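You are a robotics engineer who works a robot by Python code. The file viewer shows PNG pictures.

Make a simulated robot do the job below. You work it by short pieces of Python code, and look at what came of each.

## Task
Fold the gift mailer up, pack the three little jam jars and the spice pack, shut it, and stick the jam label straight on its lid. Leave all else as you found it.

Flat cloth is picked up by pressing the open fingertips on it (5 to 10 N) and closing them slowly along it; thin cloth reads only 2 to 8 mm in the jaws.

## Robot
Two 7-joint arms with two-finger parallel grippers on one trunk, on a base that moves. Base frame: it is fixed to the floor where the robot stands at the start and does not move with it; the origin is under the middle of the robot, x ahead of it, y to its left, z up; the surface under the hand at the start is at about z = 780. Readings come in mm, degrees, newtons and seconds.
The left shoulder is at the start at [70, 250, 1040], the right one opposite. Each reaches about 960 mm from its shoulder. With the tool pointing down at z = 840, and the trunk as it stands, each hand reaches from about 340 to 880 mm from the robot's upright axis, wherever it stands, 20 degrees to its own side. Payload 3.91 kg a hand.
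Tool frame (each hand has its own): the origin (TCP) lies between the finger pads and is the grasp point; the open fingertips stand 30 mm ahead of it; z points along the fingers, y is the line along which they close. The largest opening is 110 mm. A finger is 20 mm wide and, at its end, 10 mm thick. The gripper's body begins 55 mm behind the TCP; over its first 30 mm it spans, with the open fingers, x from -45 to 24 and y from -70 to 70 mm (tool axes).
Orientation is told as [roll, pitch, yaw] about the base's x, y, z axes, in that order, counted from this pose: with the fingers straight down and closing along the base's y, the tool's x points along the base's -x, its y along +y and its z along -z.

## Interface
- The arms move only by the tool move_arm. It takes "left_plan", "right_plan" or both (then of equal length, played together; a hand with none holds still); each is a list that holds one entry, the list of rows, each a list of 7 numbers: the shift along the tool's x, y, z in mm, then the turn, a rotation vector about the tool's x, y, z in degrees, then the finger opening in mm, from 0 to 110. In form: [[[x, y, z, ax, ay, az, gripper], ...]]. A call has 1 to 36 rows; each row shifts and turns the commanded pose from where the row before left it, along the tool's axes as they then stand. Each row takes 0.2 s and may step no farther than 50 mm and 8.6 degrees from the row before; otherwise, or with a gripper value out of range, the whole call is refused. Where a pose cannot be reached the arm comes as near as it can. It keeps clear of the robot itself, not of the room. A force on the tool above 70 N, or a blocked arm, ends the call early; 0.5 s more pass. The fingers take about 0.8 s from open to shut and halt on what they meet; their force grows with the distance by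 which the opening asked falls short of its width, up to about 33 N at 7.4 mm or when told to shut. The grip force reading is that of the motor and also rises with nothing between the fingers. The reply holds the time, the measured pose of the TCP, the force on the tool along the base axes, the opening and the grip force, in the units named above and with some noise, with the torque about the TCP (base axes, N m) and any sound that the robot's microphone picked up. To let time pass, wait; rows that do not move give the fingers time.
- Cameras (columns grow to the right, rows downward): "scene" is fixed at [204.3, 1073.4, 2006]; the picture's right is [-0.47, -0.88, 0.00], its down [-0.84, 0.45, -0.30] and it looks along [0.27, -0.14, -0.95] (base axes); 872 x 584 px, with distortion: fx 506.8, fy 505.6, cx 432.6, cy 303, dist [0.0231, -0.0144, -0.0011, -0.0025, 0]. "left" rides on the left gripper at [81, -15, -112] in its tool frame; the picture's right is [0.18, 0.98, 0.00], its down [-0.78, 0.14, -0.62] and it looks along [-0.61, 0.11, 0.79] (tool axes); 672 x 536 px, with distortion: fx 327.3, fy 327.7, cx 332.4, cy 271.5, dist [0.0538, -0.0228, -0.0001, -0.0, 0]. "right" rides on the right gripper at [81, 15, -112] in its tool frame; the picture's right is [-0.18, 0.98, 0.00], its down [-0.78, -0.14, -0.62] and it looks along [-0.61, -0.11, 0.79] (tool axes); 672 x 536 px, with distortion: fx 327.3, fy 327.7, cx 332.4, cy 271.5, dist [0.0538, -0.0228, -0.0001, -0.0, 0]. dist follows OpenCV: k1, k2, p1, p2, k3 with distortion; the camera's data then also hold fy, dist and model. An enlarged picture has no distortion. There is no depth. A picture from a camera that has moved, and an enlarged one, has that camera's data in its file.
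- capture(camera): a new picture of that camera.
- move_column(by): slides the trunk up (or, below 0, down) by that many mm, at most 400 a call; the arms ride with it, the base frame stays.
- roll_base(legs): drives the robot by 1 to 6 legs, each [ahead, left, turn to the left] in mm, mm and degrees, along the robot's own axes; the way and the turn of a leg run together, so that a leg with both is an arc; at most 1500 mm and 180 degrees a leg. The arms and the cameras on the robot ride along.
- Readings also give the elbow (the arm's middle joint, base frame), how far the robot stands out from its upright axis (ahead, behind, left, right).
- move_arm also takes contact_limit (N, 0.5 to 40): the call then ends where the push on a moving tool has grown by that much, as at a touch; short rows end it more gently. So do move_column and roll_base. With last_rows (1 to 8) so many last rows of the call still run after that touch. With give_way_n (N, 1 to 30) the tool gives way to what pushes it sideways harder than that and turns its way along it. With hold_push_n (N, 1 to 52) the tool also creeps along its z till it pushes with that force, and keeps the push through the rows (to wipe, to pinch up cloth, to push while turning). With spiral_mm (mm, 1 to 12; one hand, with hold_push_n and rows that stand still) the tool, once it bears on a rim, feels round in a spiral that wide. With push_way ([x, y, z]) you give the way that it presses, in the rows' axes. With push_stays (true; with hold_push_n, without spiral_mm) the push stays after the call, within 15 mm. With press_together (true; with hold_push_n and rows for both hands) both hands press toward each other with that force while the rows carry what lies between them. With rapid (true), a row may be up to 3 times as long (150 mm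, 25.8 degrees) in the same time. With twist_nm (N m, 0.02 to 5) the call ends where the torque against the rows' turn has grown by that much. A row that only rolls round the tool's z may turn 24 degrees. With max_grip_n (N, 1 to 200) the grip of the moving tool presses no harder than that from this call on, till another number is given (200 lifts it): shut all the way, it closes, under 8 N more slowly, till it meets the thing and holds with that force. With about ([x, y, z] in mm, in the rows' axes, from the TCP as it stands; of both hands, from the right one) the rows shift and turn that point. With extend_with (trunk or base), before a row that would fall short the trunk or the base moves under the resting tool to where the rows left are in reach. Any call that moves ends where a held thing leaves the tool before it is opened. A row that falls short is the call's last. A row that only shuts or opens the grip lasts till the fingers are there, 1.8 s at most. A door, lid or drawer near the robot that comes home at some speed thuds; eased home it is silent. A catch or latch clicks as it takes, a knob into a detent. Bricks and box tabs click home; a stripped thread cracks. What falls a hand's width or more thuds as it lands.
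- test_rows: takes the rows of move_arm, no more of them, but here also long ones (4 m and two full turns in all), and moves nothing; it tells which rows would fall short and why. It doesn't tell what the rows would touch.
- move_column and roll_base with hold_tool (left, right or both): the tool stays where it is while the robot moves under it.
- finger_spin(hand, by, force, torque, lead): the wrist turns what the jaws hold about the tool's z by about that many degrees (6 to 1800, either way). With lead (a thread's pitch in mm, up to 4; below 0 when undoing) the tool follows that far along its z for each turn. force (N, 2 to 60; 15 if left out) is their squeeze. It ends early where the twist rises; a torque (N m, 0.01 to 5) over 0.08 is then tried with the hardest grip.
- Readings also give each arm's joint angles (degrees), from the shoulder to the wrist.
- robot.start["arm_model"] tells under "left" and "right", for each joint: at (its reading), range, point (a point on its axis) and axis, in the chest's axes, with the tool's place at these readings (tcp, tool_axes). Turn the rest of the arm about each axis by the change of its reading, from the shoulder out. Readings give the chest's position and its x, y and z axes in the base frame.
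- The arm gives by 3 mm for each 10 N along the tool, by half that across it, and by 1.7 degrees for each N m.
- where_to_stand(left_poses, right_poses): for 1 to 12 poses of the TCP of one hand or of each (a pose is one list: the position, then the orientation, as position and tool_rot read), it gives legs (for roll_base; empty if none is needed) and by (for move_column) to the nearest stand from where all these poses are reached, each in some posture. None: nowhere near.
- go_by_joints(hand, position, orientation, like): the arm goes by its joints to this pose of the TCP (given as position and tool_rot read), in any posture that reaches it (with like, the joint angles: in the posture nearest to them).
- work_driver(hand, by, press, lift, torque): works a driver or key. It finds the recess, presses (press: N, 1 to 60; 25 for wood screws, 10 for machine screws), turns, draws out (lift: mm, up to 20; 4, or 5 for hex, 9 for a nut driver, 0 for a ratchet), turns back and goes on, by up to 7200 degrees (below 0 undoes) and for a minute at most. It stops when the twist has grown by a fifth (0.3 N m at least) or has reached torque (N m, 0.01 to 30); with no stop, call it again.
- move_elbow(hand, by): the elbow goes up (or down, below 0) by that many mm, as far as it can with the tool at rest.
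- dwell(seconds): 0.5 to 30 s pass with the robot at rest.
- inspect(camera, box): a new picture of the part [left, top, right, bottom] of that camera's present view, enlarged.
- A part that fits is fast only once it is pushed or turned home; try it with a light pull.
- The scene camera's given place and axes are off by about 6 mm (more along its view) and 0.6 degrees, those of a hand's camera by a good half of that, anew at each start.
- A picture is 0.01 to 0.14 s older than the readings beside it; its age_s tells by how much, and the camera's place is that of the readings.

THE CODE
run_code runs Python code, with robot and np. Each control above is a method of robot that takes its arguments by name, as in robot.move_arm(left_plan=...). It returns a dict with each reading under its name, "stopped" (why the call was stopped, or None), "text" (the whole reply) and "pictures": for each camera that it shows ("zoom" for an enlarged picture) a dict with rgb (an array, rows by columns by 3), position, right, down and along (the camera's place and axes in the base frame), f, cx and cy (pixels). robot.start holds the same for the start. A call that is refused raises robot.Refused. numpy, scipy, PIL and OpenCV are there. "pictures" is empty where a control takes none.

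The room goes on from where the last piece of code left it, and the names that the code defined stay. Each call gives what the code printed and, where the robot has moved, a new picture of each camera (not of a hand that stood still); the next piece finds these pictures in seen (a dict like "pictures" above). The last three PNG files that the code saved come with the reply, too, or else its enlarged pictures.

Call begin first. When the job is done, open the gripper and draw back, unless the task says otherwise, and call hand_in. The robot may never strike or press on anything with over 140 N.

Request:
begin()

```text
The code runs in /workdir/runs/start0.
t: 0.0
left_position: [79.6, 568.5, 1023.6]
left_tool_rot: [0.0, 0.0, -0.1]
left_contact_force: [0.4, 1.0, -1.0]
left_moment: [0.01, 0.01, -0.01]
left_opening: 109.9
left_grip_force: 0.1
left_joint angles: [118.9, 16.9, 61.5, 130.2, 57.1, 86.0, 27.2]
left_elbow: [397.3, 382.3, 1231.0]
right_position: [535.8, 16.1, 1006.1]
right_tool_rot: [-0.2, 0.2, 0.0]
right_contact_force: [0.4, -0.3, 0.1]
right_moment: [0.01, 0.0, 0.03]
right_opening: 110.0
right_grip_force: 0.0
right_joint angles: [92.0, 13.1, -68.7, 93.7, -86.6, 111.5, -98.3]
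right_elbow: [465.1, -321.5, 1063.4]
trunk travel left (down, up): [-475.0, 465.0]
robot x, y, heading: [-0.2, -2.2, -0.1]
stands out: [582.0, 290.0, 638.0, 394.0]
chest position: [3.7, 1.0, 1038.7]
chest axes: [[1.0, 0.0, -0.0035], [0.0, 1.0, -0.0012], [0.0035, 0.0012, 1.0]]
at 0 s; pictures: scene, right, left
```

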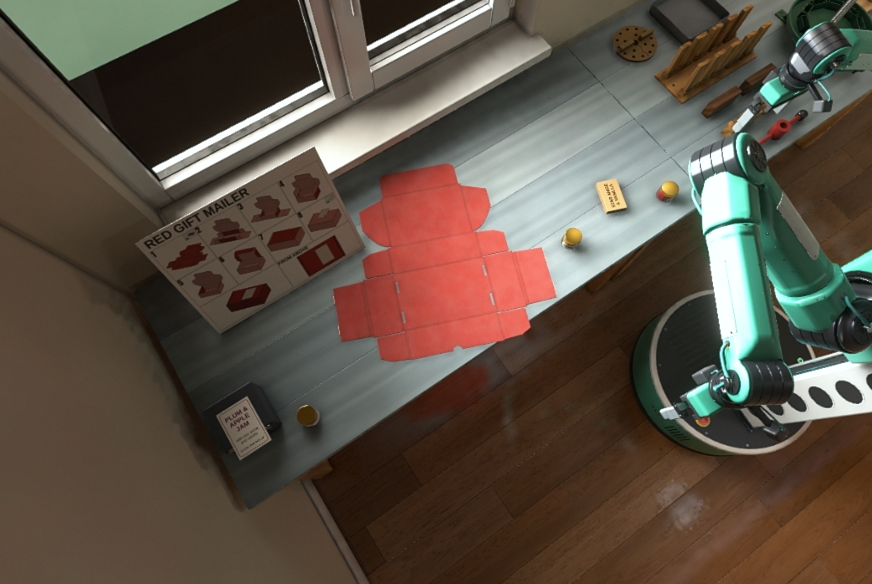

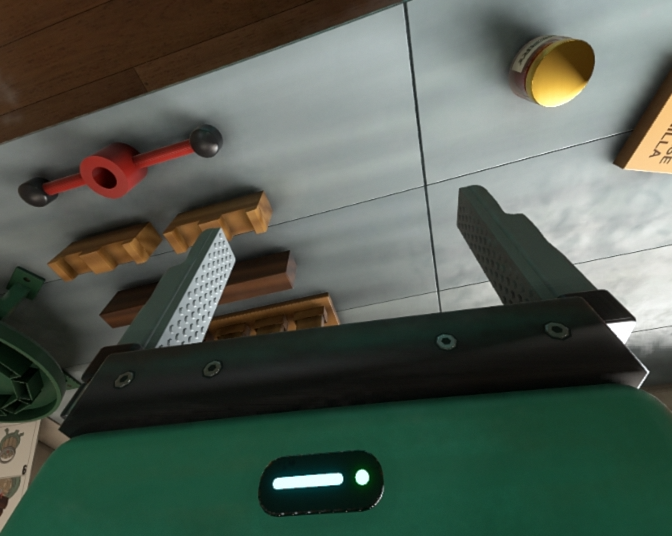

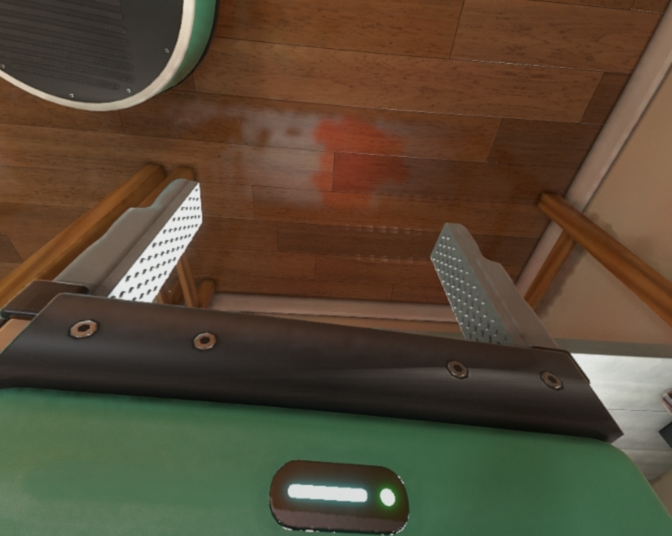

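```python
print(robot.start.keys())
print(robot.start['text'])
print(robot.start['arm_model'])
r=robot.inspect(camera="scene", box=[125,135,375,345])
from PIL import Image
Image.fromarray(r['pictures']['zoom']['rgb']).save('a.png')
print({k:v for k,v in r['pictures']['zoom'].items() if k!='rgb'})
r=robot.inspect(camera="scene", box=[320,150,570,375])
Image.fromarray(r['pictures']['zoom']['rgb']).save('b.png')
r=robot.inspect(camera="scene", box=[190,370,340,480])
Image.fromarray(r['pictures']['zoom']['rgb']).save('c.png')
print({k:v for k,v in robot.start['pictures']['scene'].items() if k!='rgb'})
```

```text
dict_keys(['stopped', 'text', 't', 'left_position', 'left_tool_rot', 'left_contact_force', 'left_moment', 'left_opening', 'left_grip_force', 'left_joint angles', 'left_elbow', 'right_position', 'right_tool_rot', 'right_contact_force', 'right_moment', 'right_opening', 'right_grip_force', 'right_joint angles', 'right_elbow', 'trunk travel left (down, up)', 'robot x, y, heading', 'stands out', 'chest position', 'chest axes', 'pictures', 'arm_model'])
t: 0.0
left_position: [79.6, 568.5, 1023.6]
left_tool_rot: [0.0, 0.0, -0.1]
left_contact_force: [0.4, 1.0, -1.0]
left_moment: [0.01, 0.01, -0.01]
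left_opening: 109.9
left_grip_force: 0.1
left_joint angles: [118.9, 16.9, 61.5, 130.2, 57.1, 86.0, 27.2]
left_elbow: [397.3, 382.3, 1231.0]
right_position: [535.8, 16.1, 1006.1]
right_tool_rot: [-0.2, 0.2, 0.0]
right_contact_force: [0.4, -0.3, 0.1]
right_moment: [0.01, 0.0, 0.03]
right_opening: 110.0
right_grip_force: 0.0
right_joint angles: [92.0, 13.1, -68.7, 93.7, -86.6, 111.5, -98.3]
right_elbow: [465.1, -321.5, 1063.4]
trunk travel left (down, up): [-475.0, 465.0]
robot x, y, heading: [-0.2, -2.2, -0.1]
stands out: [582.0, 290.0, 638.0, 394.0]
chest position: [3.7, 1.0, 1038.7]
chest axes: [[1.0, 0.0, -0.0035], [0.0, 1.0, -0.0012], [0.0035, 0.0012, 1.0]]
{'left': {'at': [118.86, 16.86, 61.49, 130.15, 57.08, 85.97, 27.19], 'range': [[-66.0, 170.0], [-23.0, 147.0], [-147.0, 147.0], [2.0, 144.0], [-164.0, 164.0], [-115.0, 115.0], [-172.0, 172.0]], 'point': [[66.4, 173.1, 0.8], [66.4, 248.7, 0.9], [166.8, 283.4, 56.7], [391.9, 381.3, 192.8], [293.8, 450.5, 194.9], [70.7, 565.2, 176.0], [71.0, 565.3, 121.0]], 'axis': [[0.0, -1.0, -0.0012], [-0.4856, -0.0011, 0.8742], [-0.8366, -0.2894, -0.4651], [-0.3058, -0.4578, 0.8348], [0.8869, -0.4559, 0.0748], [-0.4569, -0.8895, -0.0041], [-0.0059, -0.0015, 1.0]], 'slides': [False, False, False, False, False, False, False], 'tcp': [71.8, 565.5, -14.0], 'tool_axes': [[-1.0, 0.0, -0.0059], [0.0, 1.0, 0.0015], [0.0059, 0.0015, -1.0]]}, 'right': {'at': [92.02, 13.05, -68.72, 93.72, -86.55, 111.5, -98.32], 'range': [[-66.0, 170.0], [-23.0, 147.0], [-147.0, 147.0], [2.0, 144.0], [-164.0, 164.0], [-115.0, 115.0], [-172.0, 172.0]], 'point': [[66.4, -175.7, 0.3], [66.4, -251.3, 0.3], [183.2, -278.4, 4.8], [459.7, -323.5, 22.7], [495.1, -217.9, 67.6], [528.4, 13.6, 160.4], [528.8, 13.7, 105.4]], 'axis': [[0.0, -1.0, -0.0012], [0.0388, 0.0012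, -0.9992], [0.9734, -0.2259, 0.0375], [-0.1181, -0.3547, 0.9275], [0.1326, 0.92, 0.3688], [-0.9894, 0.1449, -0.0057], [0.006, 0.0016, -1.0]], 'slides': [False, False, False, False, False, False, False], 'tcp': [529.6, 13.9, -29.6], 'tool_axes': [[-1.0, 0.0002, -0.006], [0.0002, 1.0, 0.0016], [0.006, 0.0016, -1.0]]}}
{'position': array([ 204.3, 1073.4, 2006. ]), 'right': array([-0.4697, -0.8828,  0.    ]), 'down': array([-0.8409,  0.4474, -0.3044]), 'along': array([ 0.2687, -0.143 , -0.9525]), 'f': 1409.9, 'cx': 938.7, 'cy': 466.3, 'age_s': 0.055}
{'position': array([ 204.3, 1073.4, 2006. ]), 'right': array([-0.4697, -0.8828,  0.    ]), 'down': array([-0.8409,  0.4474, -0.3044]), 'along': array([ 0.2687, -0.143 , -0.9525]), 'f': 506.8, 'cx': 432.6, 'cy': 303.0, 'fy': 505.6, 'dist': array([ 0.0231, -0.0144, -0.0011, -0.0025,  0.    ]), 'model': 'radial', 'age_s': 0.055}
at 0 s; pictures: a.png, b.png, c.png
```

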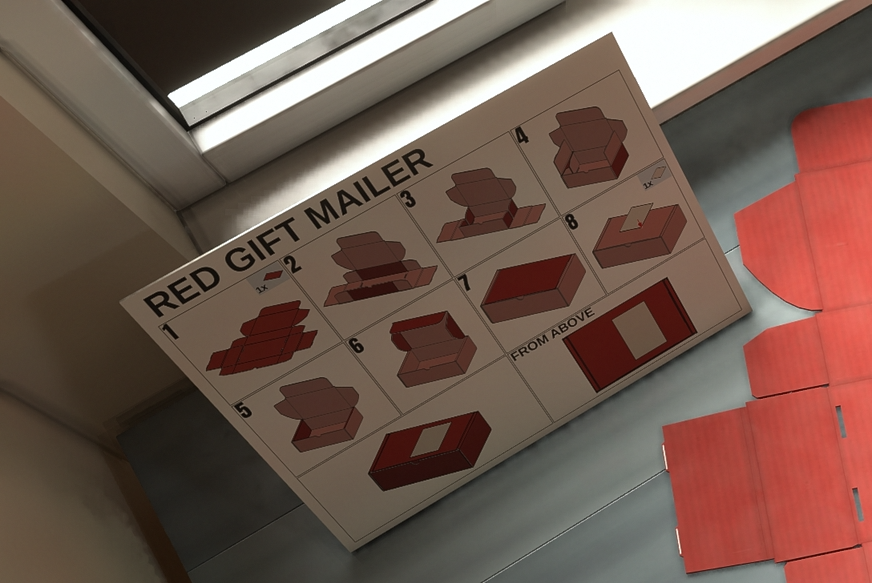

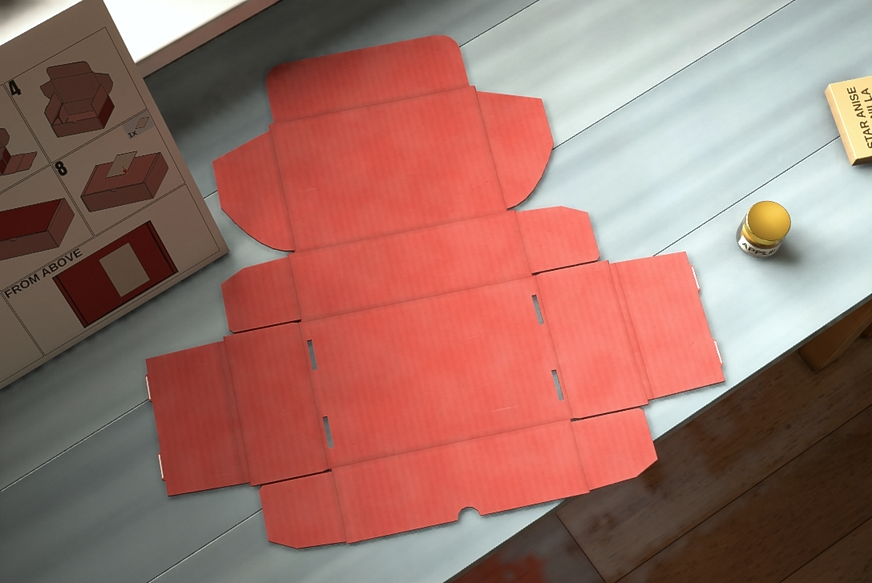

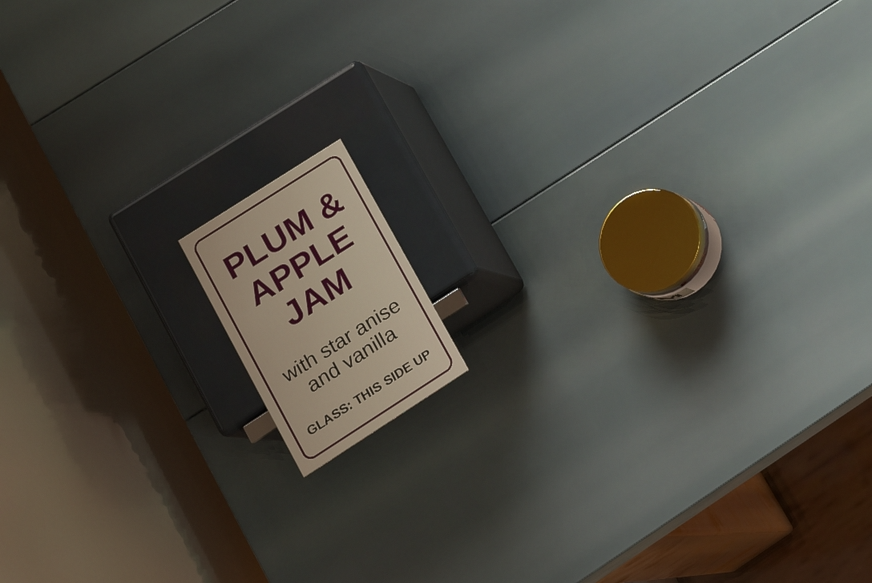

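```python
import cv2
def zoom(cam,box,name=None):
    r=robot.inspect(camera=cam, box=[int(b) for b in box])
    p=r['pictures']['zoom']
    if name: Image.fromarray(p['rgb']).save(name)
    return p
def rotsave(p,ang,name,gain=1.8):
    im=np.clip(p['rgb'].astype(float)*gain,0,255).astype(np.uint8)
    Image.fromarray(im).rotate(ang,resample=Image.BICUBIC,expand=True).save(name)
p=zoom('scene',[155,205,275,285]); rotsave(p,-28,'a.png')
p=zoom('scene',[235,160,355,240]); rotsave(p,-28,'b.png')
p=zoom('scene',[180,240,300,320]); rotsave(p,-28,'c.png')
```

```text
at 0 s; pictures: a.png, b.png, c.png
```

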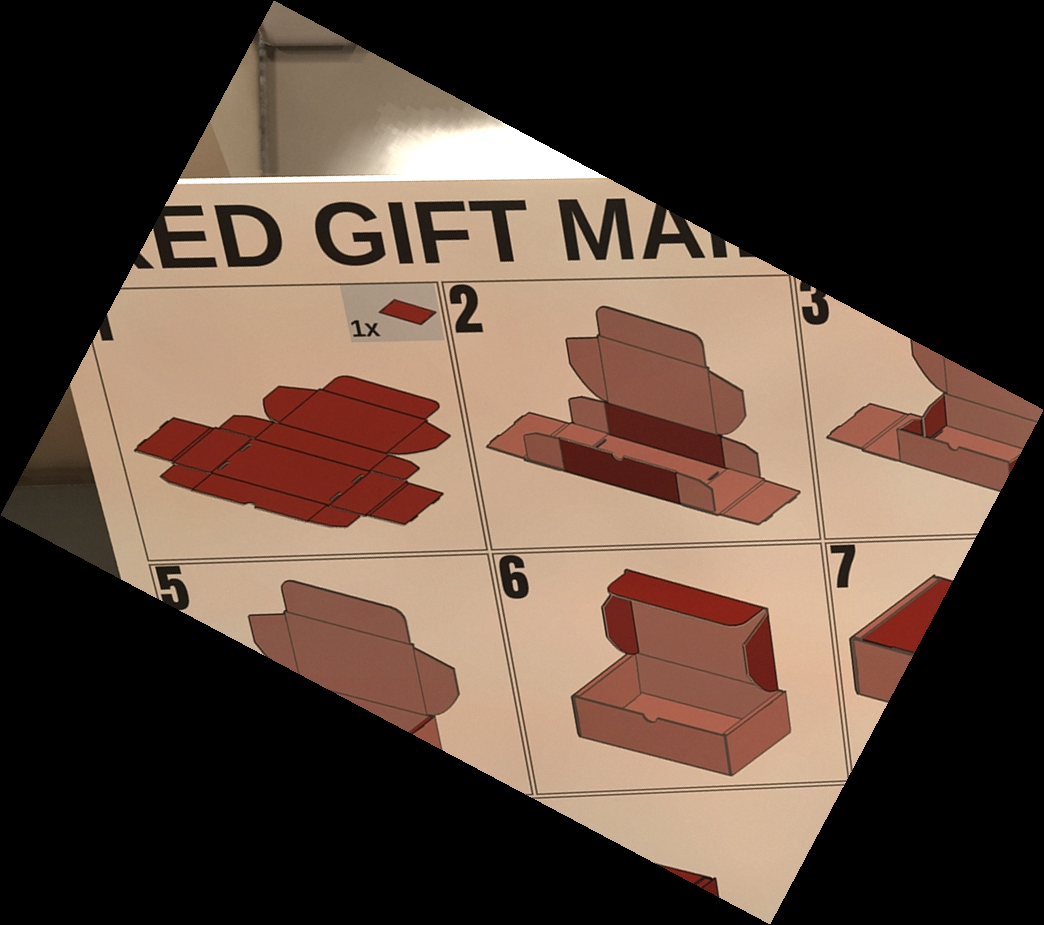

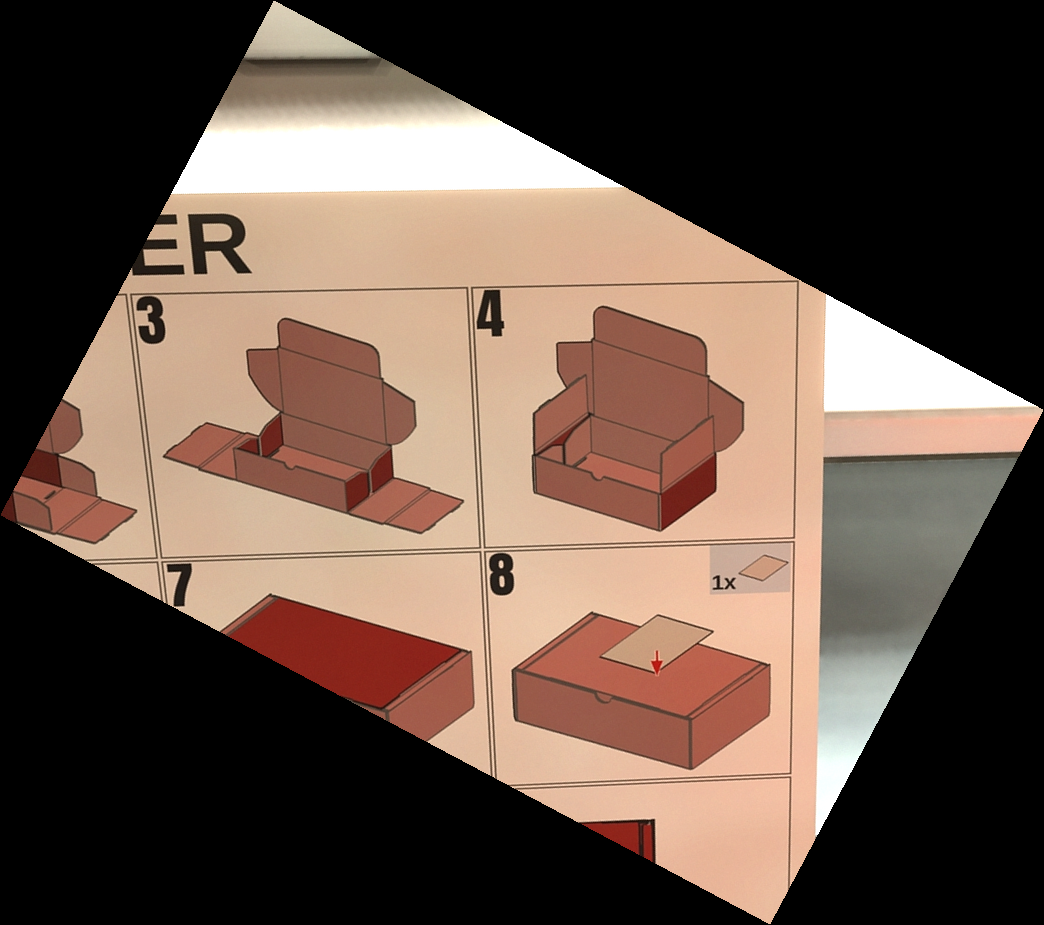

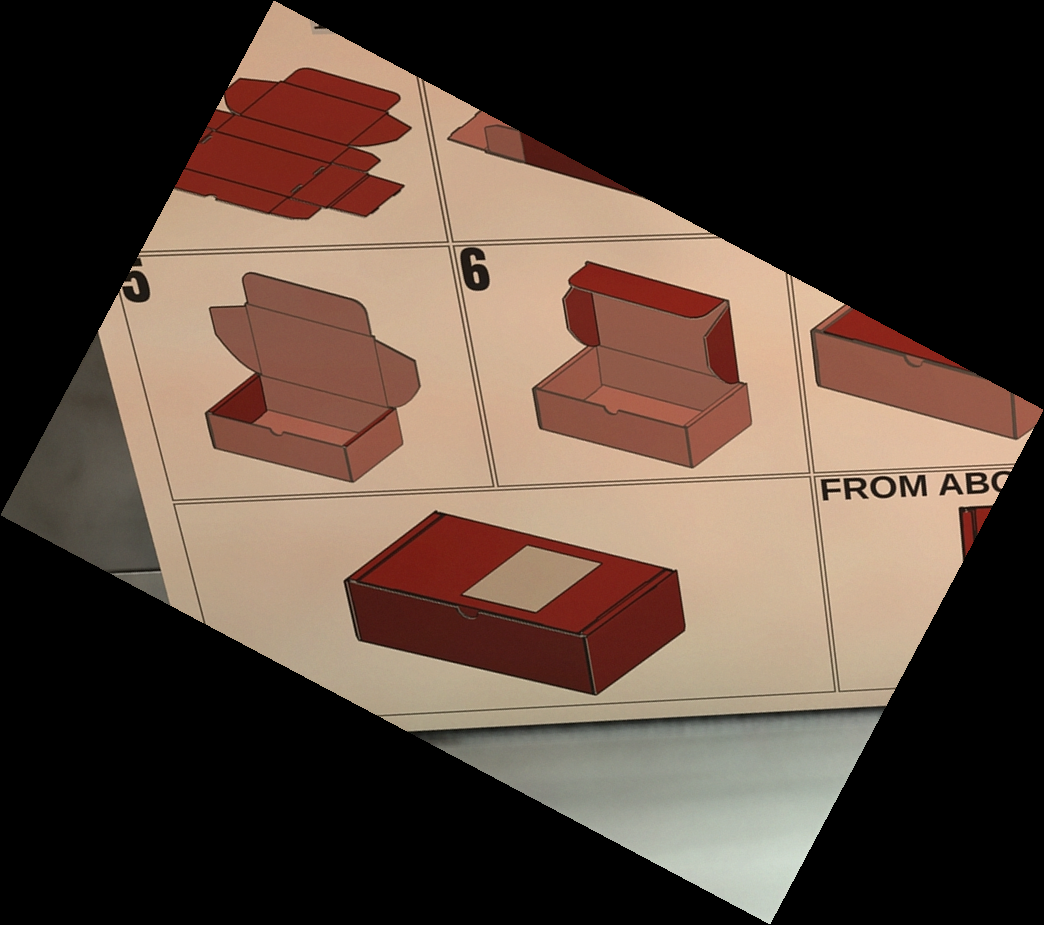

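```python
from scipy.spatial.transform import Rotation as Rot
from PIL import ImageDraw
def proj(p,P):
    P=np.asarray(P,float); d=P-p['position']
    x=d@p['right']; y=d@p['down']; z=d@p['along']
    x=x/z;y=y/z
    if 'dist' in p:
        k1,k2,p1,p2,k3=p['dist']; r2=x*x+y*y; q=1+k1*r2+k2*r2**2+k3*r2**3
        x,y=x*q+2*p1*x*y+p2*(r2+2*x*x), y*q+p1*(r2+2*y*y)+2*p2*x*y
    return np.stack([p['f']*x+p['cx'],p.get('fy',p['f'])*y+p['cy']],-1)
def ray(p,uv):
    K=np.array([[p['f'],0,p['cx']],[0,p.get('fy',p['f']),p['cy']],[0,0,1]])
    n=cv2.undistortPoints(np.array([[uv]],float),K,np.array(p.get('dist',np.zeros(5)),float))[0,0]
    d=n[0]*p['right']+n[1]*p['down']+p['along']; return d/np.linalg.norm(d)
def hit(p,uv,z):
    d=ray(p,uv); return p['position']+d*(z-p['position'][2])/d[2]
def tri(lst):
    A=np.zeros((3,3));b=np.zeros(3)
    for p,uv in lst:
        d=ray(p,uv);M=np.eye(3)-np.outer(d,d);A+=M;b+=M@p['position']
    X=np.linalg.solve(A,b)
    return X,[float(np.linalg.norm(np.cross(X-p['position'],ray(p,uv)))) for p,uv in lst]
def ortho(p,x0,x1,y0,y1,z,s=1.0,name=None,grid=50,gain=1.0):
    # up = +x, left = +y
    H=int((x1-x0)*s);W=int((y1-y0)*s)
    X=x1-(np.arange(H))/s; Y=y1-(np.arange(W))/s
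    XX,YY=np.meshgrid(X,Y,indexing='ij')
    P=np.stack([XX,YY,np.full_like(XX,z)],-1)
    uv=proj(p,P).astype(np.float32)
    bad=((P-p['position'])@p['along'])<=0.35*np.linalg.norm(P-p['position'],axis=-1)
    uv[bad]=-10
    im=cv2.remap(p['rgb'],uv[...,0],uv[...,1],cv2.INTER_CUBIC)
    im=Image.fromarray(np.clip(im*float(gain),0,255).astype(np.uint8))
    if grid:
        d=ImageDraw.Draw(im)
        for x in range(int(np.ceil(x0/grid))*grid,int(x1)+1,grid):
            d.text((2,(x1-x)*s-5),str(x),fill=(255,255,0))
            for y in range(int(np.ceil(y0/grid))*grid,int(y1)+1,grid):
                u,v=(y1-y)*s,(x1-x)*s
                d.line([u-3,v,u+3,v],fill=(0,255,255));d.line([u,v-3,u,v+3],fill=(0,255,255))
        for y in range(int(np.ceil(y0/grid))*grid,int(y1)+1,grid):
            d.text(((y1-y)*s-8,2),str(y),fill=(255,255,0))
    if name: im.save(name)
    return im
S0=robot.start['pictures']['scene']
ortho(S0,250,1150,-300,1500,780,0.7,'a.png',100)
pz=zoom('scene',[320,150,570,375])
ortho(pz,330,950,450,1150,781,1.7,'b.png',50)
zoom('scene',[550,150,700,260],'c.png');
```

```text
at 0 s; pictures: a.png, b.png, c.png
```

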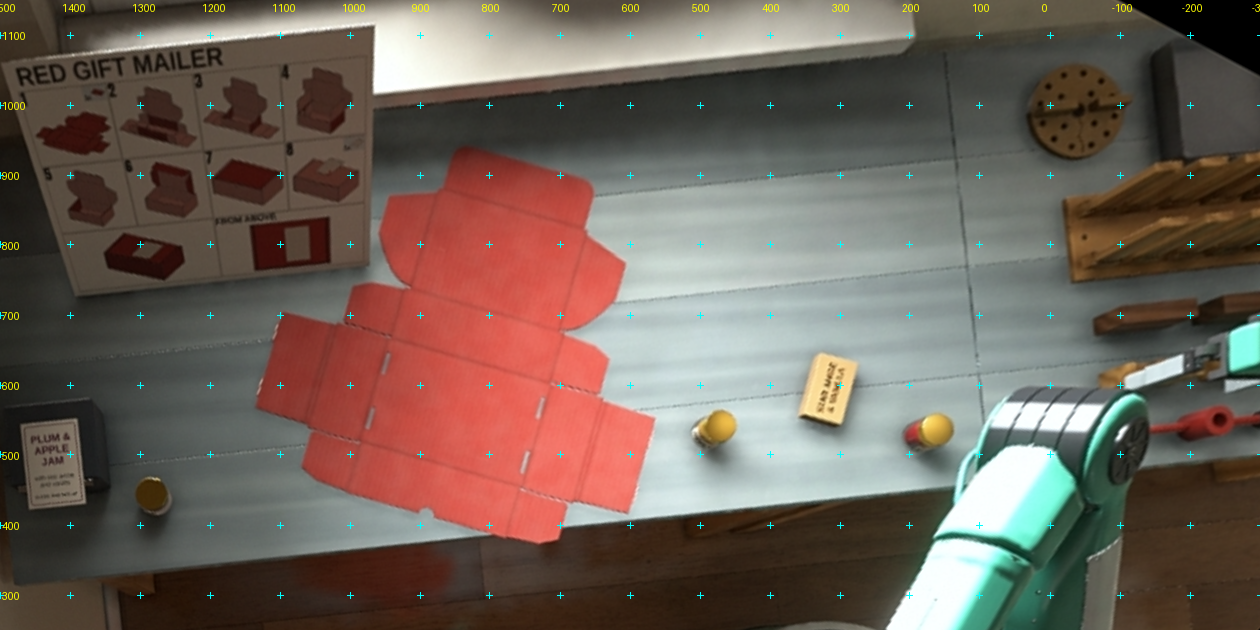

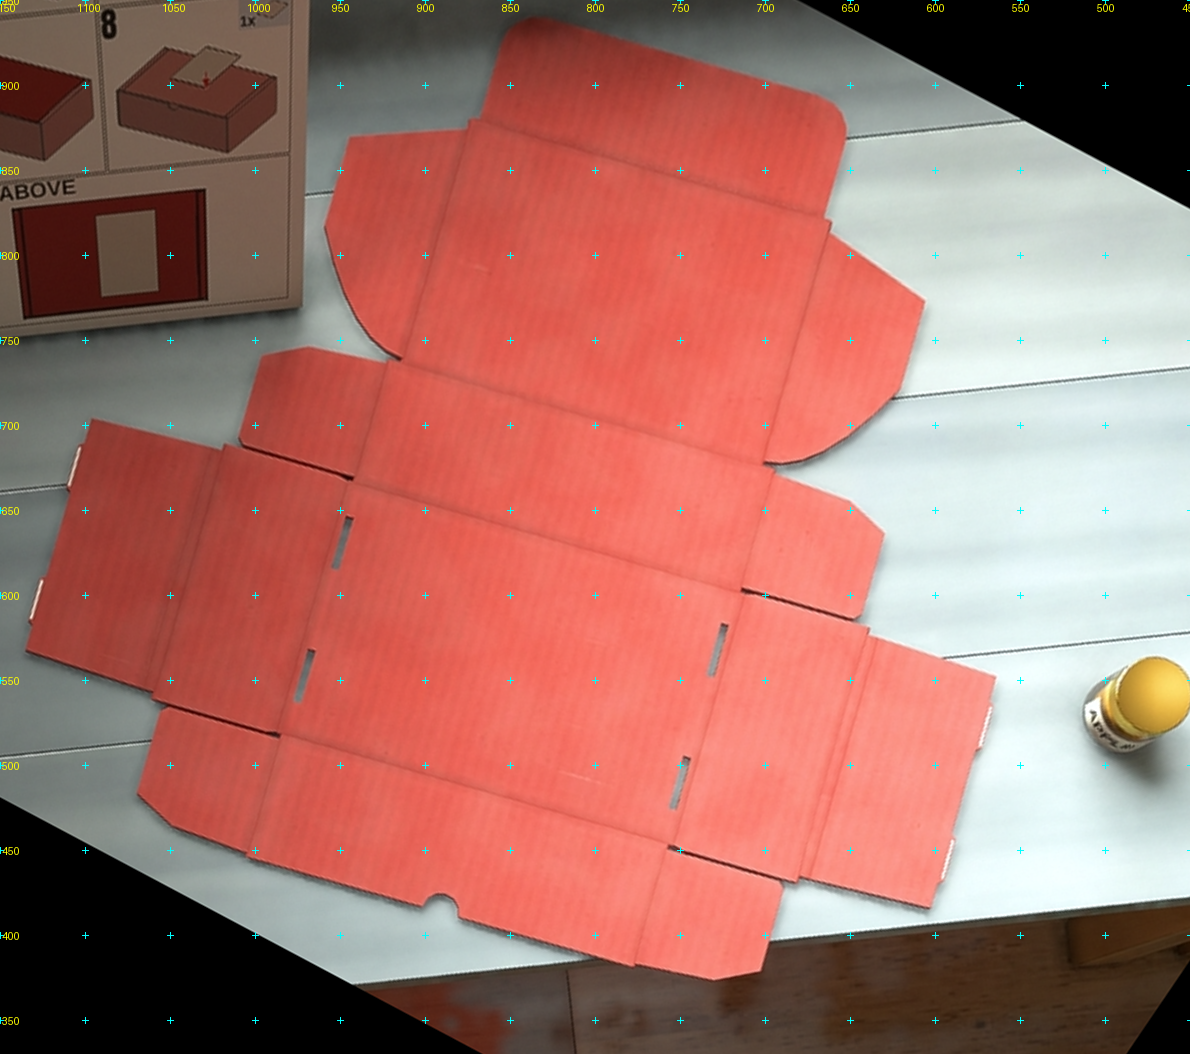

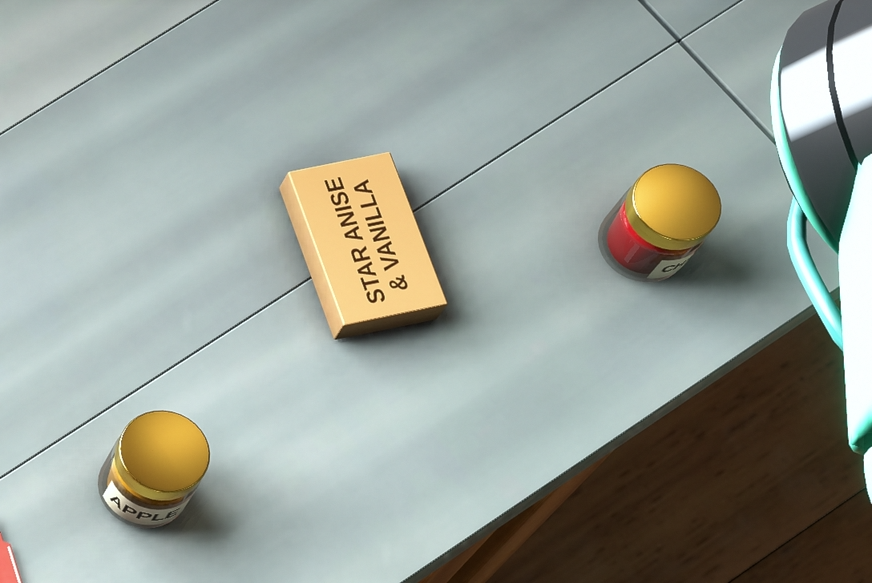

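```python
np.set_printoptions(precision=1,suppress=True,linewidth=160)
R0=np.diag([-1.,1,-1])
def RPY(r,p,y): return Rot.from_euler('xyz',[r,p,y],degrees=True).as_matrix()@R0
def toRPY(R): return Rot.from_matrix(R@R0).as_euler('xyz',degrees=True)
last=dict(robot.start)
GR={'left':110,'right':110}
def upd(r):
    global last
    for k,v in r.items():
        if k!='pictures': last[k]=v
    return r
def pose(h): return np.array(last[h+'_position'],float),RPY(*last[h+'_tool_rot'])
def st(r=None):
    r=r or last
    for h in ('left','right'):
        print(h[0],np.array(last[h+'_position']),np.array(last[h+'_tool_rot']),'F',np.array(last[h+'_contact_force']),'op',last[h+'_opening'],'g',last[h+'_grip_force'])
    if r.get('stopped'): print('STOPPED',r['stopped'])
    extra=[l for l in r['text'].split('\n') if not l.startswith(('t:','left_','right_','trunk travel','robot x','stands out','chest '))]
    if extra: print(' | '.join(extra))
for uv in [(305,485),(365,583),(313,480),(600,287),(632,360),(810,420),(690,455)]:
    print(uv,hit(S0,uv,0),hit(S0,uv,250))
for uv in [(248,510),(135,292),(315,147),(137,243),(220,333),(364,245)]:
    print(uv,hit(S0,uv,780))
w=robot.where_to_stand(left_poses=[[560,1100,830,0,0,0],[850,850,830,0,0,0],[420,850,830,0,0,0]],right_poses=[[520,580,830,0,0,0],[850,750,830,0,0,0],[420,850,830,0,0,0]])
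print(w)
```

```text
(305, 485) [ 364.3 1523.7    0. ] [ 344.3 1467.6  250. ]
(365, 583) [ -33.6 1467.4    0. ] [  -3.9 1418.3  250. ]
(313, 480) [ 366.4 1490.6    0. ] [ 346.2 1438.6  250. ]
(600, 287) [502.2 118.8   0. ] [465.1 237.8 250. ]
(632, 360) [182.1 179.4   0. ] [184.9 290.8 250. ]
(810, 420) [-334.1 -290.5    0. ] [-267.  -120.5  250. ]
(690, 455) [-222.1  196.1    0. ] [-168.9  305.5  250. ]
(248, 510) [ 313.6 1481.1  780. ]
(135, 292) [ 929.3 1540.6  780. ]
(315, 147) [1110.6  963.8  780. ]
(137, 243) [1057.8 1493.2  780. ]
(220, 333) [ 728.1 1390.9  780. ]
(364, 245) [776.7 973.2 780. ]
{'stopped': None, 'text': 'legs: [[375.0, 675.0, 0.0]]\nby: 300.0', 'legs': [[375.0, 675.0, 0.0]], 'by': 300.0, 'pictures': {}}
at 0 s; pictures: scene
```

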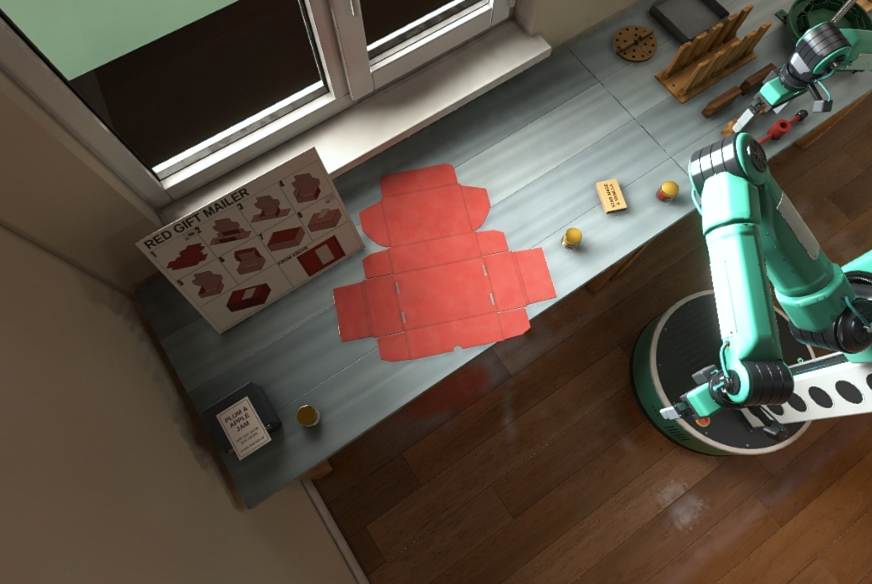

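```python
from scipy.spatial.transform import Slerp
def interp(a,b,n):
    (p0,Ra),(p1,Rb)=a,b
    rv=Rot.from_matrix(Ra.T@Rb).as_rotvec()
    return [(p0+(p1-p0)*k/n, Ra@Rot.from_rotvec(rv*k/n).as_matrix()) for k in range(1,n+1)]
def nsteps(a,b,step,ang):
    return max(1,int(np.ceil(max(np.linalg.norm(b[0]-a[0])/step, np.degrees(Rot.from_matrix(a[1].T@b[1]).magnitude())/ang)-1e-6)))
def torows(cur,ps,gs):
    rows=[];p,R=cur
    for (q,Q),g in zip(ps,gs):
        rows.append([float(v) for v in list(R.T@(q-p))+list(Rot.from_matrix(R.T@Q).as_rotvec(degrees=True))+[g]])
        p,R=q,Q
    return rows
CMD={'left':None,'right':None}
def cur(h): return CMD[h] if CMD[h] is not None else pose(h)
def W(p,R=None,g=None): return (None if p is None else np.array(p,float), R, g)
def build(L,Rr,step,ang,hold):
    hs={h:w for h,w in (('left',L),('right',Rr)) if w is not None}
    n=max(len(w) for w in hs.values())
    c={h:cur(h) for h in hs}; g={h:GR[h] for h in hs}
    ps={h:[] for h in hs}; gs={h:[] for h in hs}
    for i in range(n):
        t={}
        for h,w in hs.items():
            e=w[i] if i<len(w) else (None,None,None)
            t[h]=(c[h][0] if e[0] is None else np.array(e[0],float), c[h][1] if e[1] is None else e[1])
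            if len(e)>2 and e[2] is not None: g[h]=e[2]
        k=max(nsteps(c[h],t[h],step,ang) for h in hs)
        for h in hs:
            ps[h]+=interp(c[h],t[h],k); gs[h]+=[g[h]]*k; c[h]=t[h]
    for h in hs:
        ps[h]+=[c[h]]*hold; gs[h]+=[g[h]]*hold
    return ps,gs
def mv(L=None,R=None,step=30,ang=7,hold=0,quiet=False,**kw):
    ps,gs=build(L,R,step,ang,hold)
    N=len(next(iter(ps.values())))
    i=0
    while i<N:
        j=min(N,i+36)
        plans={h+'_plan':[torows(cur(h),ps[h][i:j],gs[h][i:j])] for h in ps}
        r=upd(robot.move_arm(**plans,**kw))
        for h in ps:
            GR[h]=gs[h][j-1]
            CMD[h]=ps[h][j-1]
            if r['stopped'] or 'hold_push_n' in kw or 'give_way_n' in kw or np.linalg.norm(pose(h)[0]-CMD[h][0])>12: CMD[h]=None
        if r['stopped']: break
        i=j
    if not quiet: st(r)
    return r
def test(L=None,R=None,step=400,ang=60):
    ps,gs=build(L,R,step,ang,0)
    plans={h+'_plan':[torows(cur(h),ps[h],gs[h])] for h in ps}
    r=robot.test_rows(**plans); print(r['text']); return r
def resync():
    CMD['left']=CMD['right']=None
D=RPY(0,0,0)
test(L=[W([250,500,1030],D),W([450,300,1030],D)],R=[W([500,-50,1030],D),W([450,-200,1030],D)])
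r=mv(L=[W([250,500,1030],D),W([450,300,1030],D)],R=[W([500,-50,1030],D),W([450,-200,1030],D)])
print(r['text'])
```

```text
left hand would fall short: row 2 (row 2: joint 2, 6 at its end (1 is at the shoulder); short by 169.0 mm and 0.0 degrees; another posture of the arm reaches the last pose; with extend_with the robot looks for a place from which the rows are in reach)
l [ 331.4  418.2 1031.4] [ 0.   0.  -0.1] F [-0.3 -0.6 -0.1] op 109.9 g 0.1
r [ 474.6 -125.3 1030.7] [ 0.3 -0.2  0. ] F [-0.5  0.6  0.7] op 110.0 g 0.0
left hand out of reach, approached as far as the arm can: row 12 (row 12: joint 2, 6 at its end (1 is at the shoulder); short by 24.0 mm and 0.0 degrees) | left joints allow a turn about the tool's z of: [240.0, -100.0] | right joints allow a turn about the tool's z of: [310.0, -70.0]
t: 3.6
left_position: [331.4, 418.2, 1031.4]
left_tool_rot: [0.0, 0.0, -0.1]
left_contact_force: [-0.3, -0.6, -0.1]
left_moment: [-0.02, -0.01, -0.03]
left_opening: 109.9
left_grip_force: 0.1
left_joint angles: [91.2, -23.3, 55.9, 131.0, 64.9, 114.7, 66.5]
left_elbow: [444.8, 106.8, 1059.6]
left hand out of reach, approached as far as the arm can: row 12 (row 12: joint 2, 6 at its end (1 is at the shoulder); short by 24.0 mm and 0.0 degrees)
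right_position: [474.6, -125.3, 1030.7]
right_tool_rot: [0.3, -0.2, 0.0]
right_contact_force: [-0.5, 0.6, 0.7]
right_moment: [-0.01, -0.01, 0.0]
right_opening: 110.0
right_grip_force: 0.0
right_joint angles: [106.7, 37.4, -80.9, 113.6, -70.0, 101.4, -100.7]
right_elbow: [386.7, -476.4, 1139.2]
left joints allow a turn about the tool's z of: [240.0, -100.0]
right joints allow a turn about the tool's z of: [310.0, -70.0]
trunk travel left (down, up): [-475.0, 465.0]
robot x, y, heading: [-0.2, -2.2, -0.1]
stands out: [524.0, 290.0, 489.0, 551.0]
chest position: [5.4, -0.3, 1042.0]
chest axes: [[1.0, 0.0, -0.0037], [0.0, 1.0, 0.0003], [0.0037, -0.0003, 1.0]]
at 4 s; pictures: scene, right, left
```

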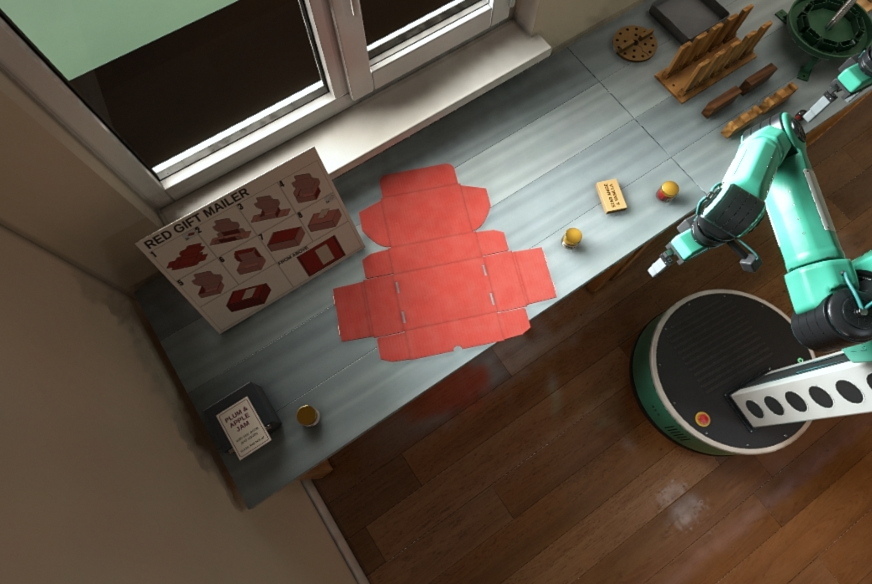

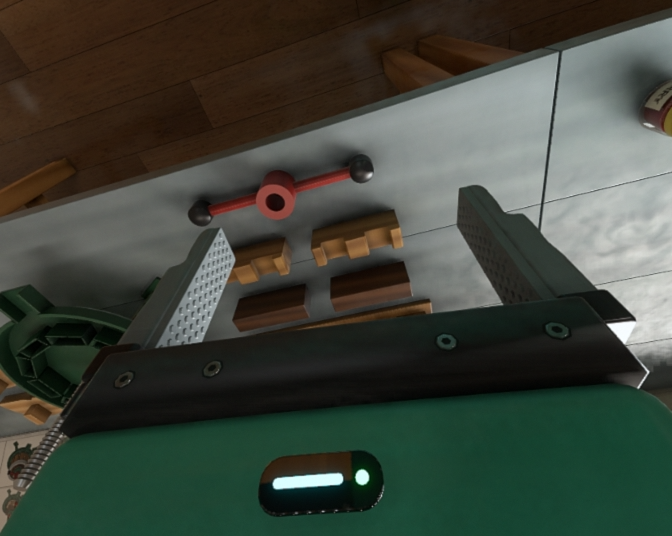

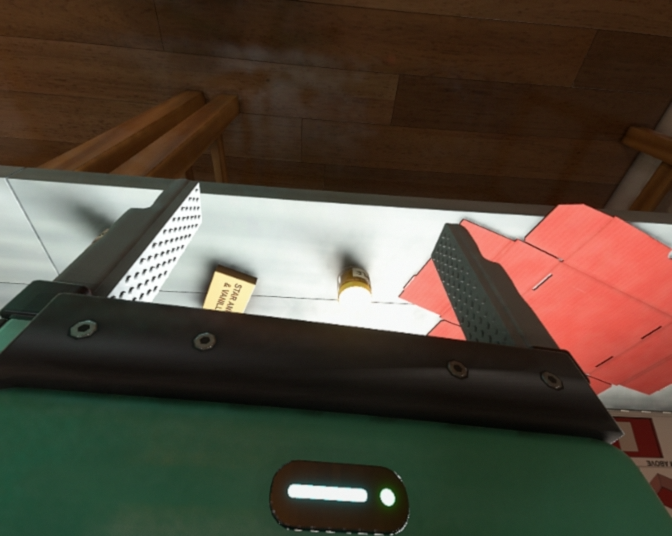

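```python
AM=robot.start['arm_model']
from scipy.optimize import least_squares
def fk(h,q,chest=None,pts=False):
    m=AM[h]; R=np.eye(3); t=np.zeros(3); P=[]
    for i in range(7):
        a=np.array(m['axis'][i]);a/=np.linalg.norm(a);c=np.array(m['point'][i])
        P.append(R@c+t)
        Ri=Rot.from_rotvec(a*np.radians(q[i]-m['at'][i])).as_matrix()
        t=t+R@(c-Ri@c); R=R@Ri
    p=R@np.array(m['tcp'])+t; Q=R@np.array(m['tool_axes']).T
    cp,cR=chest if chest is not None else (np.array(last['chest position']),np.array(last['chest axes']).T)
    if pts: return cR@p+cp,cR@Q,np.array([cR@x+cp for x in P])
    return cR@p+cp,cR@Q
for h in ('left','right'):
    p,Q=fk(h,last[h+'_joint angles']);print(p,toRPY(Q))
def ik(h,p,Q,q0,chest=None,wq=0.02):
    rg=np.array(AM[h]['range']); q0=np.clip(np.array(q0,float),rg[:,0]+1,rg[:,1]-1)
    def f(q):
        a,A=fk(h,q,chest)
        return np.r_[a-p,3*Rot.from_matrix(A.T@Q).as_rotvec(degrees=True),wq*(q-q0)]
    s=least_squares(f,q0,bounds=(rg[:,0],rg[:,1]),max_nfev=60)
    return s.x,np.linalg.norm(s.fun[:6])
r=upd(robot.move_column(by=200));resync();st(r)
qm=np.array(last['right_joint angles'])*[1,1,-1,1,-1,1,-1]
print(qm,fk('left',qm)[0],toRPY(fk('left',qm)[1]))
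```

```text
[ 329.   417.5 1033.4] [-0.  -0.1  0.1]
[ 472.7 -126.4 1032.7] [ 0.5 -0.3  0. ]
l [ 332.2  417.6 1231.8] [ 0.1  0.1 -0.1] F [ 0.  -0.5  1.7] op 109.9 g 0.1
r [ 474.3 -124.  1229.6] [ 0.3 -0.1 -0.1] F [ 0.3 -0.3 -0.1] op 110.0 g 0.0
[107.   37.4  81.2 113.6  69.9 101.3 100.6] [  88.1  648.6 1114.9] [-16.4  11.4  70.6]
at 7 s; pictures: scene, right, left
```

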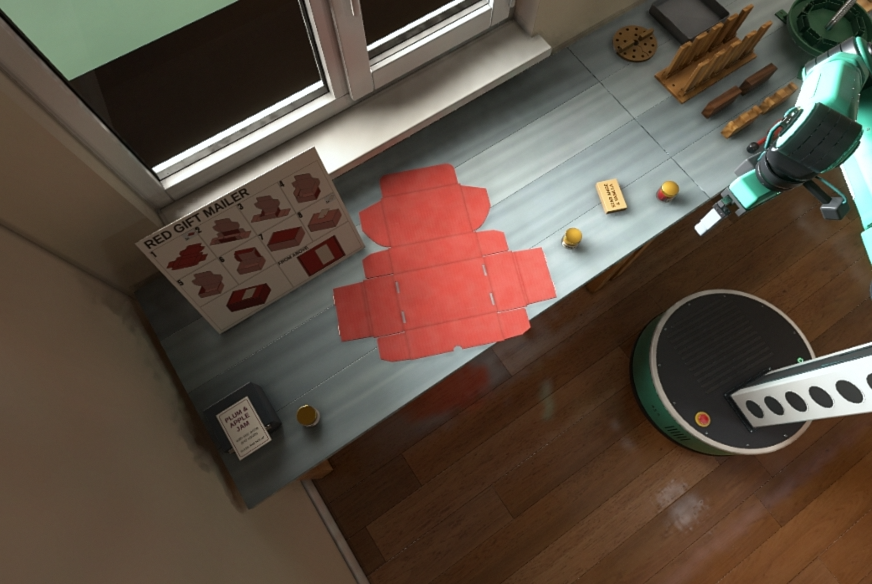

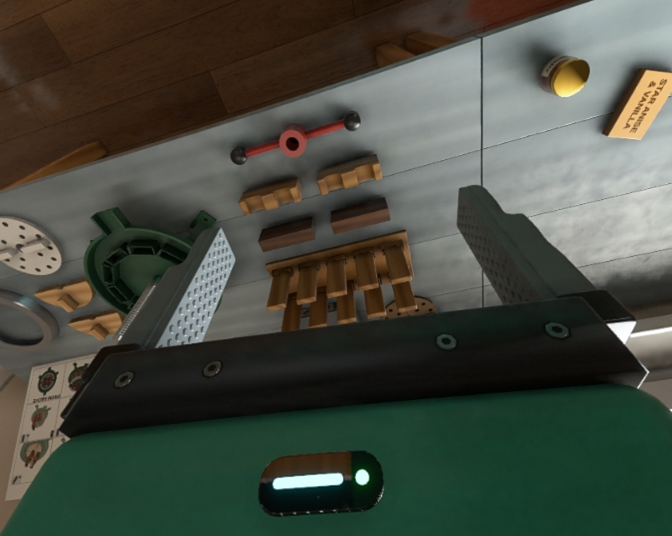

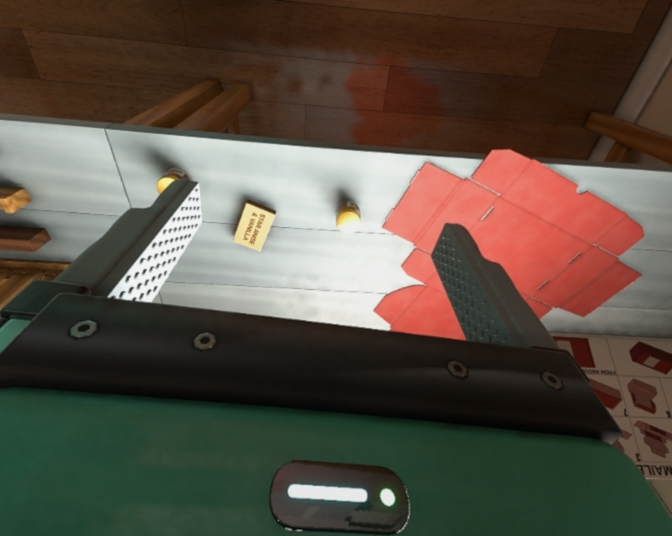

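```python
import itertools
qr=np.array(last['right_joint angles'])
best=[]
for s in itertools.product([1,-1],repeat=3):
  for s6 in (1,-1):
    q=qr*[1,1,s[0],1,s[1],s6,s[2]]
    p,Q=fk('left',q); best.append((np.linalg.norm(p-[474,124,1230]),s,s6,p,toRPY(Q)))
for b in sorted(best,key=lambda b:b[0])[:4]: print(b)
print(last['left_joint angles'],last['right_joint angles'])
```

```text
(np.float64(2.326733004688081), (1, 1, 1), 1, array([ 472.1,  123.3, 1231.1]), array([-0.2, -0.3,  0.1]))
(np.float64(2.3319591108268534), (1, 1, -1), 1, array([ 472.1,  123.3, 1231.1]), array([   0.3,    0.3, -158.7]))
(np.float64(126.52145415903212), (1, -1, 1), -1, array([ 588.3,  154.3, 1275. ]), array([  -5. ,   39.4, -173.4]))
(np.float64(126.5282863905688), (1, -1, -1), -1, array([ 588.3,  154.3, 1275. ]), array([-12.2, -38. ,  33.8]))
[91.0, -23.2, 55.5, 131.0, 64.8, 115.0, 66.3] [107.0, 37.4, -81.2, 113.6, -69.9, 101.3, -100.6]
at 7 s; pictures: none, as the robot has not moved
```

```python
r=upd(robot.go_by_joints(hand='left',position=[474,160,1200],orientation=[0,0,0],like=list(qr)));resync();st(r)
print(last['left_joint angles'],last['left_elbow'],last['stands out'])
```

```text
Traceback (most recent call last):
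  File "code8", line 2, in <module>
    r=upd(robot.go_by_joints(hand='left',position=[474,160,1200],orientation=[0,0,0],like=list(qr)));resync();st(r)
          ~~~~~~~~~~~~~~~~~~^^^^^^^^^^^^^^^^^^^^^^^^^^^^^^^^^^^^^^^^^^^^^^^^^^^^^^^^^^^^^^^^^^^^^^^
Refused: it found no way there; nothing moved
at 7 s; pictures: scene
```

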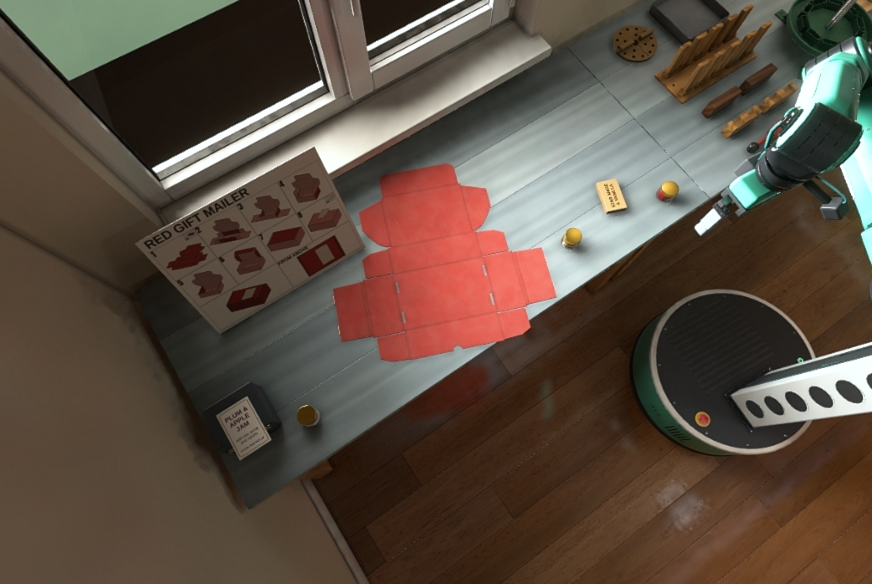

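```python
test(L=[W([400,480,1050],D),W([560,420,1020],D)])
for t in ([400,480,1050],[560,420,1020]):
    print(ik('left',np.array(t),D,last['left_joint angles']), ik('left',np.array(t),D,qr))
```

```text
left hand would fall short: row 2 (row 2: the arm would meet the robot's body; short by 141.0 mm and 0.0 degrees; another posture of the arm reaches the last pose; with extend_with the robot looks for a place from which the rows are in reach)
(array([ 76.6, -21.3,  77.3, 123.2,  96.4, 103.3,  80.2]), np.float64(0.005296050008344396)) (array([  94.3,   93. ,  -94.3,  123.2,  -90.1,   90. , -149.8]), np.float64(0.011914678388945488))
(array([ 62.8, -23. ,  59.5, 101.5, 112.5, 112.1, 112.7]), np.float64(0.014850332085589148)) (array([  90.4,   67.4,  -95.1,  101.5,  -90.7,   85.3, -145.9]), np.float64(0.00848048966334874))
at 7 s; pictures: scene
```

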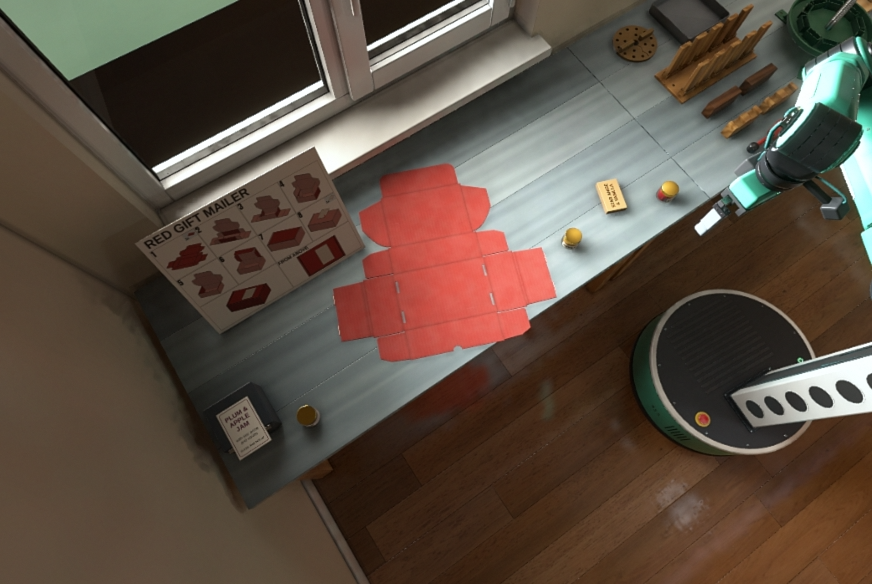

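```python
r=mv(L=[W([380,560,1080],D)])
r=upd(robot.move_elbow(hand='left',by=250));resync();st(r);print(last['left_joint angles'],last['left_elbow'])
for tgt,o in (([520,300,1100],[0,0,0]),([450,450,1080],[0,0,0]),([450,450,1080],[0,0,-60]),([450,450,1080],[0,0,60])):
    q,e=ik('left',np.array(tgt),RPY(*o),[100,50,-80,110,-80,90,-100])
    try:
        r=upd(robot.go_by_joints(hand='left',position=tgt,orientation=o,like=[float(x) for x in q]));resync();st(r);break
    except robot.Refused as ex: print(tgt,o,q,ex)
print(last['left_joint angles'],last['left_elbow'],last['stands out'])
```

```text
l [ 380.3  560.4 1079.1] [ 0.   0.  -0.1] F [ 0.7 -0.1  0.3] op 109.9 g 0.1
r [ 474.1 -124.4 1230.7] [ 0.3 -0.2  0. ] F [-0.1 -0.3 -0.7] op 110.0 g 0.0
left joints allow a turn about the tool's z of: [240.0, -90.0]
l [ 380.6  560.6 1079. ] [ 0.   0.  -0.1] F [ 0.5 -0.2 -0.7] op 109.9 g 0.0
r [ 474.4 -124.3 1230.6] [ 0.3 -0.1  0. ] F [-0.3  0.2 -0.2] op 110.0 g 0.1
[124.3, -3.6, 114.2, 116.9, 64.8, 58.2, 81.5] [405.8, 245.4, 1462.0]
[520, 300, 1100] [0, 0, 0] [  94.1   60.2  -87.2  113.8  -85.5   94.9 -126.2] it found no way there; nothing moved
[450, 450, 1080] [0, 0, 0] [  92.3   83.6  -87.7  118.2  -87.5   93.9 -145.3] it found no way there; nothing moved
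[450, 450, 1080] [0, 0, -60] [ 142.9   72.6 -147.   127.5  -95.2   82.7 -172. ] it found no way there; nothing moved
[450, 450, 1080] [0, 0, 60] [ 92.5  83.6 -87.8 118.2 -87.5  93.9 -85.3] it found no way there; nothing moved
[124.3, -3.6, 114.2, 116.9, 64.8, 58.2, 81.5] [405.8, 245.4, 1462.0] [520.0, 290.0, 631.0, 550.0]
at 11 s; pictures: scene, left
```

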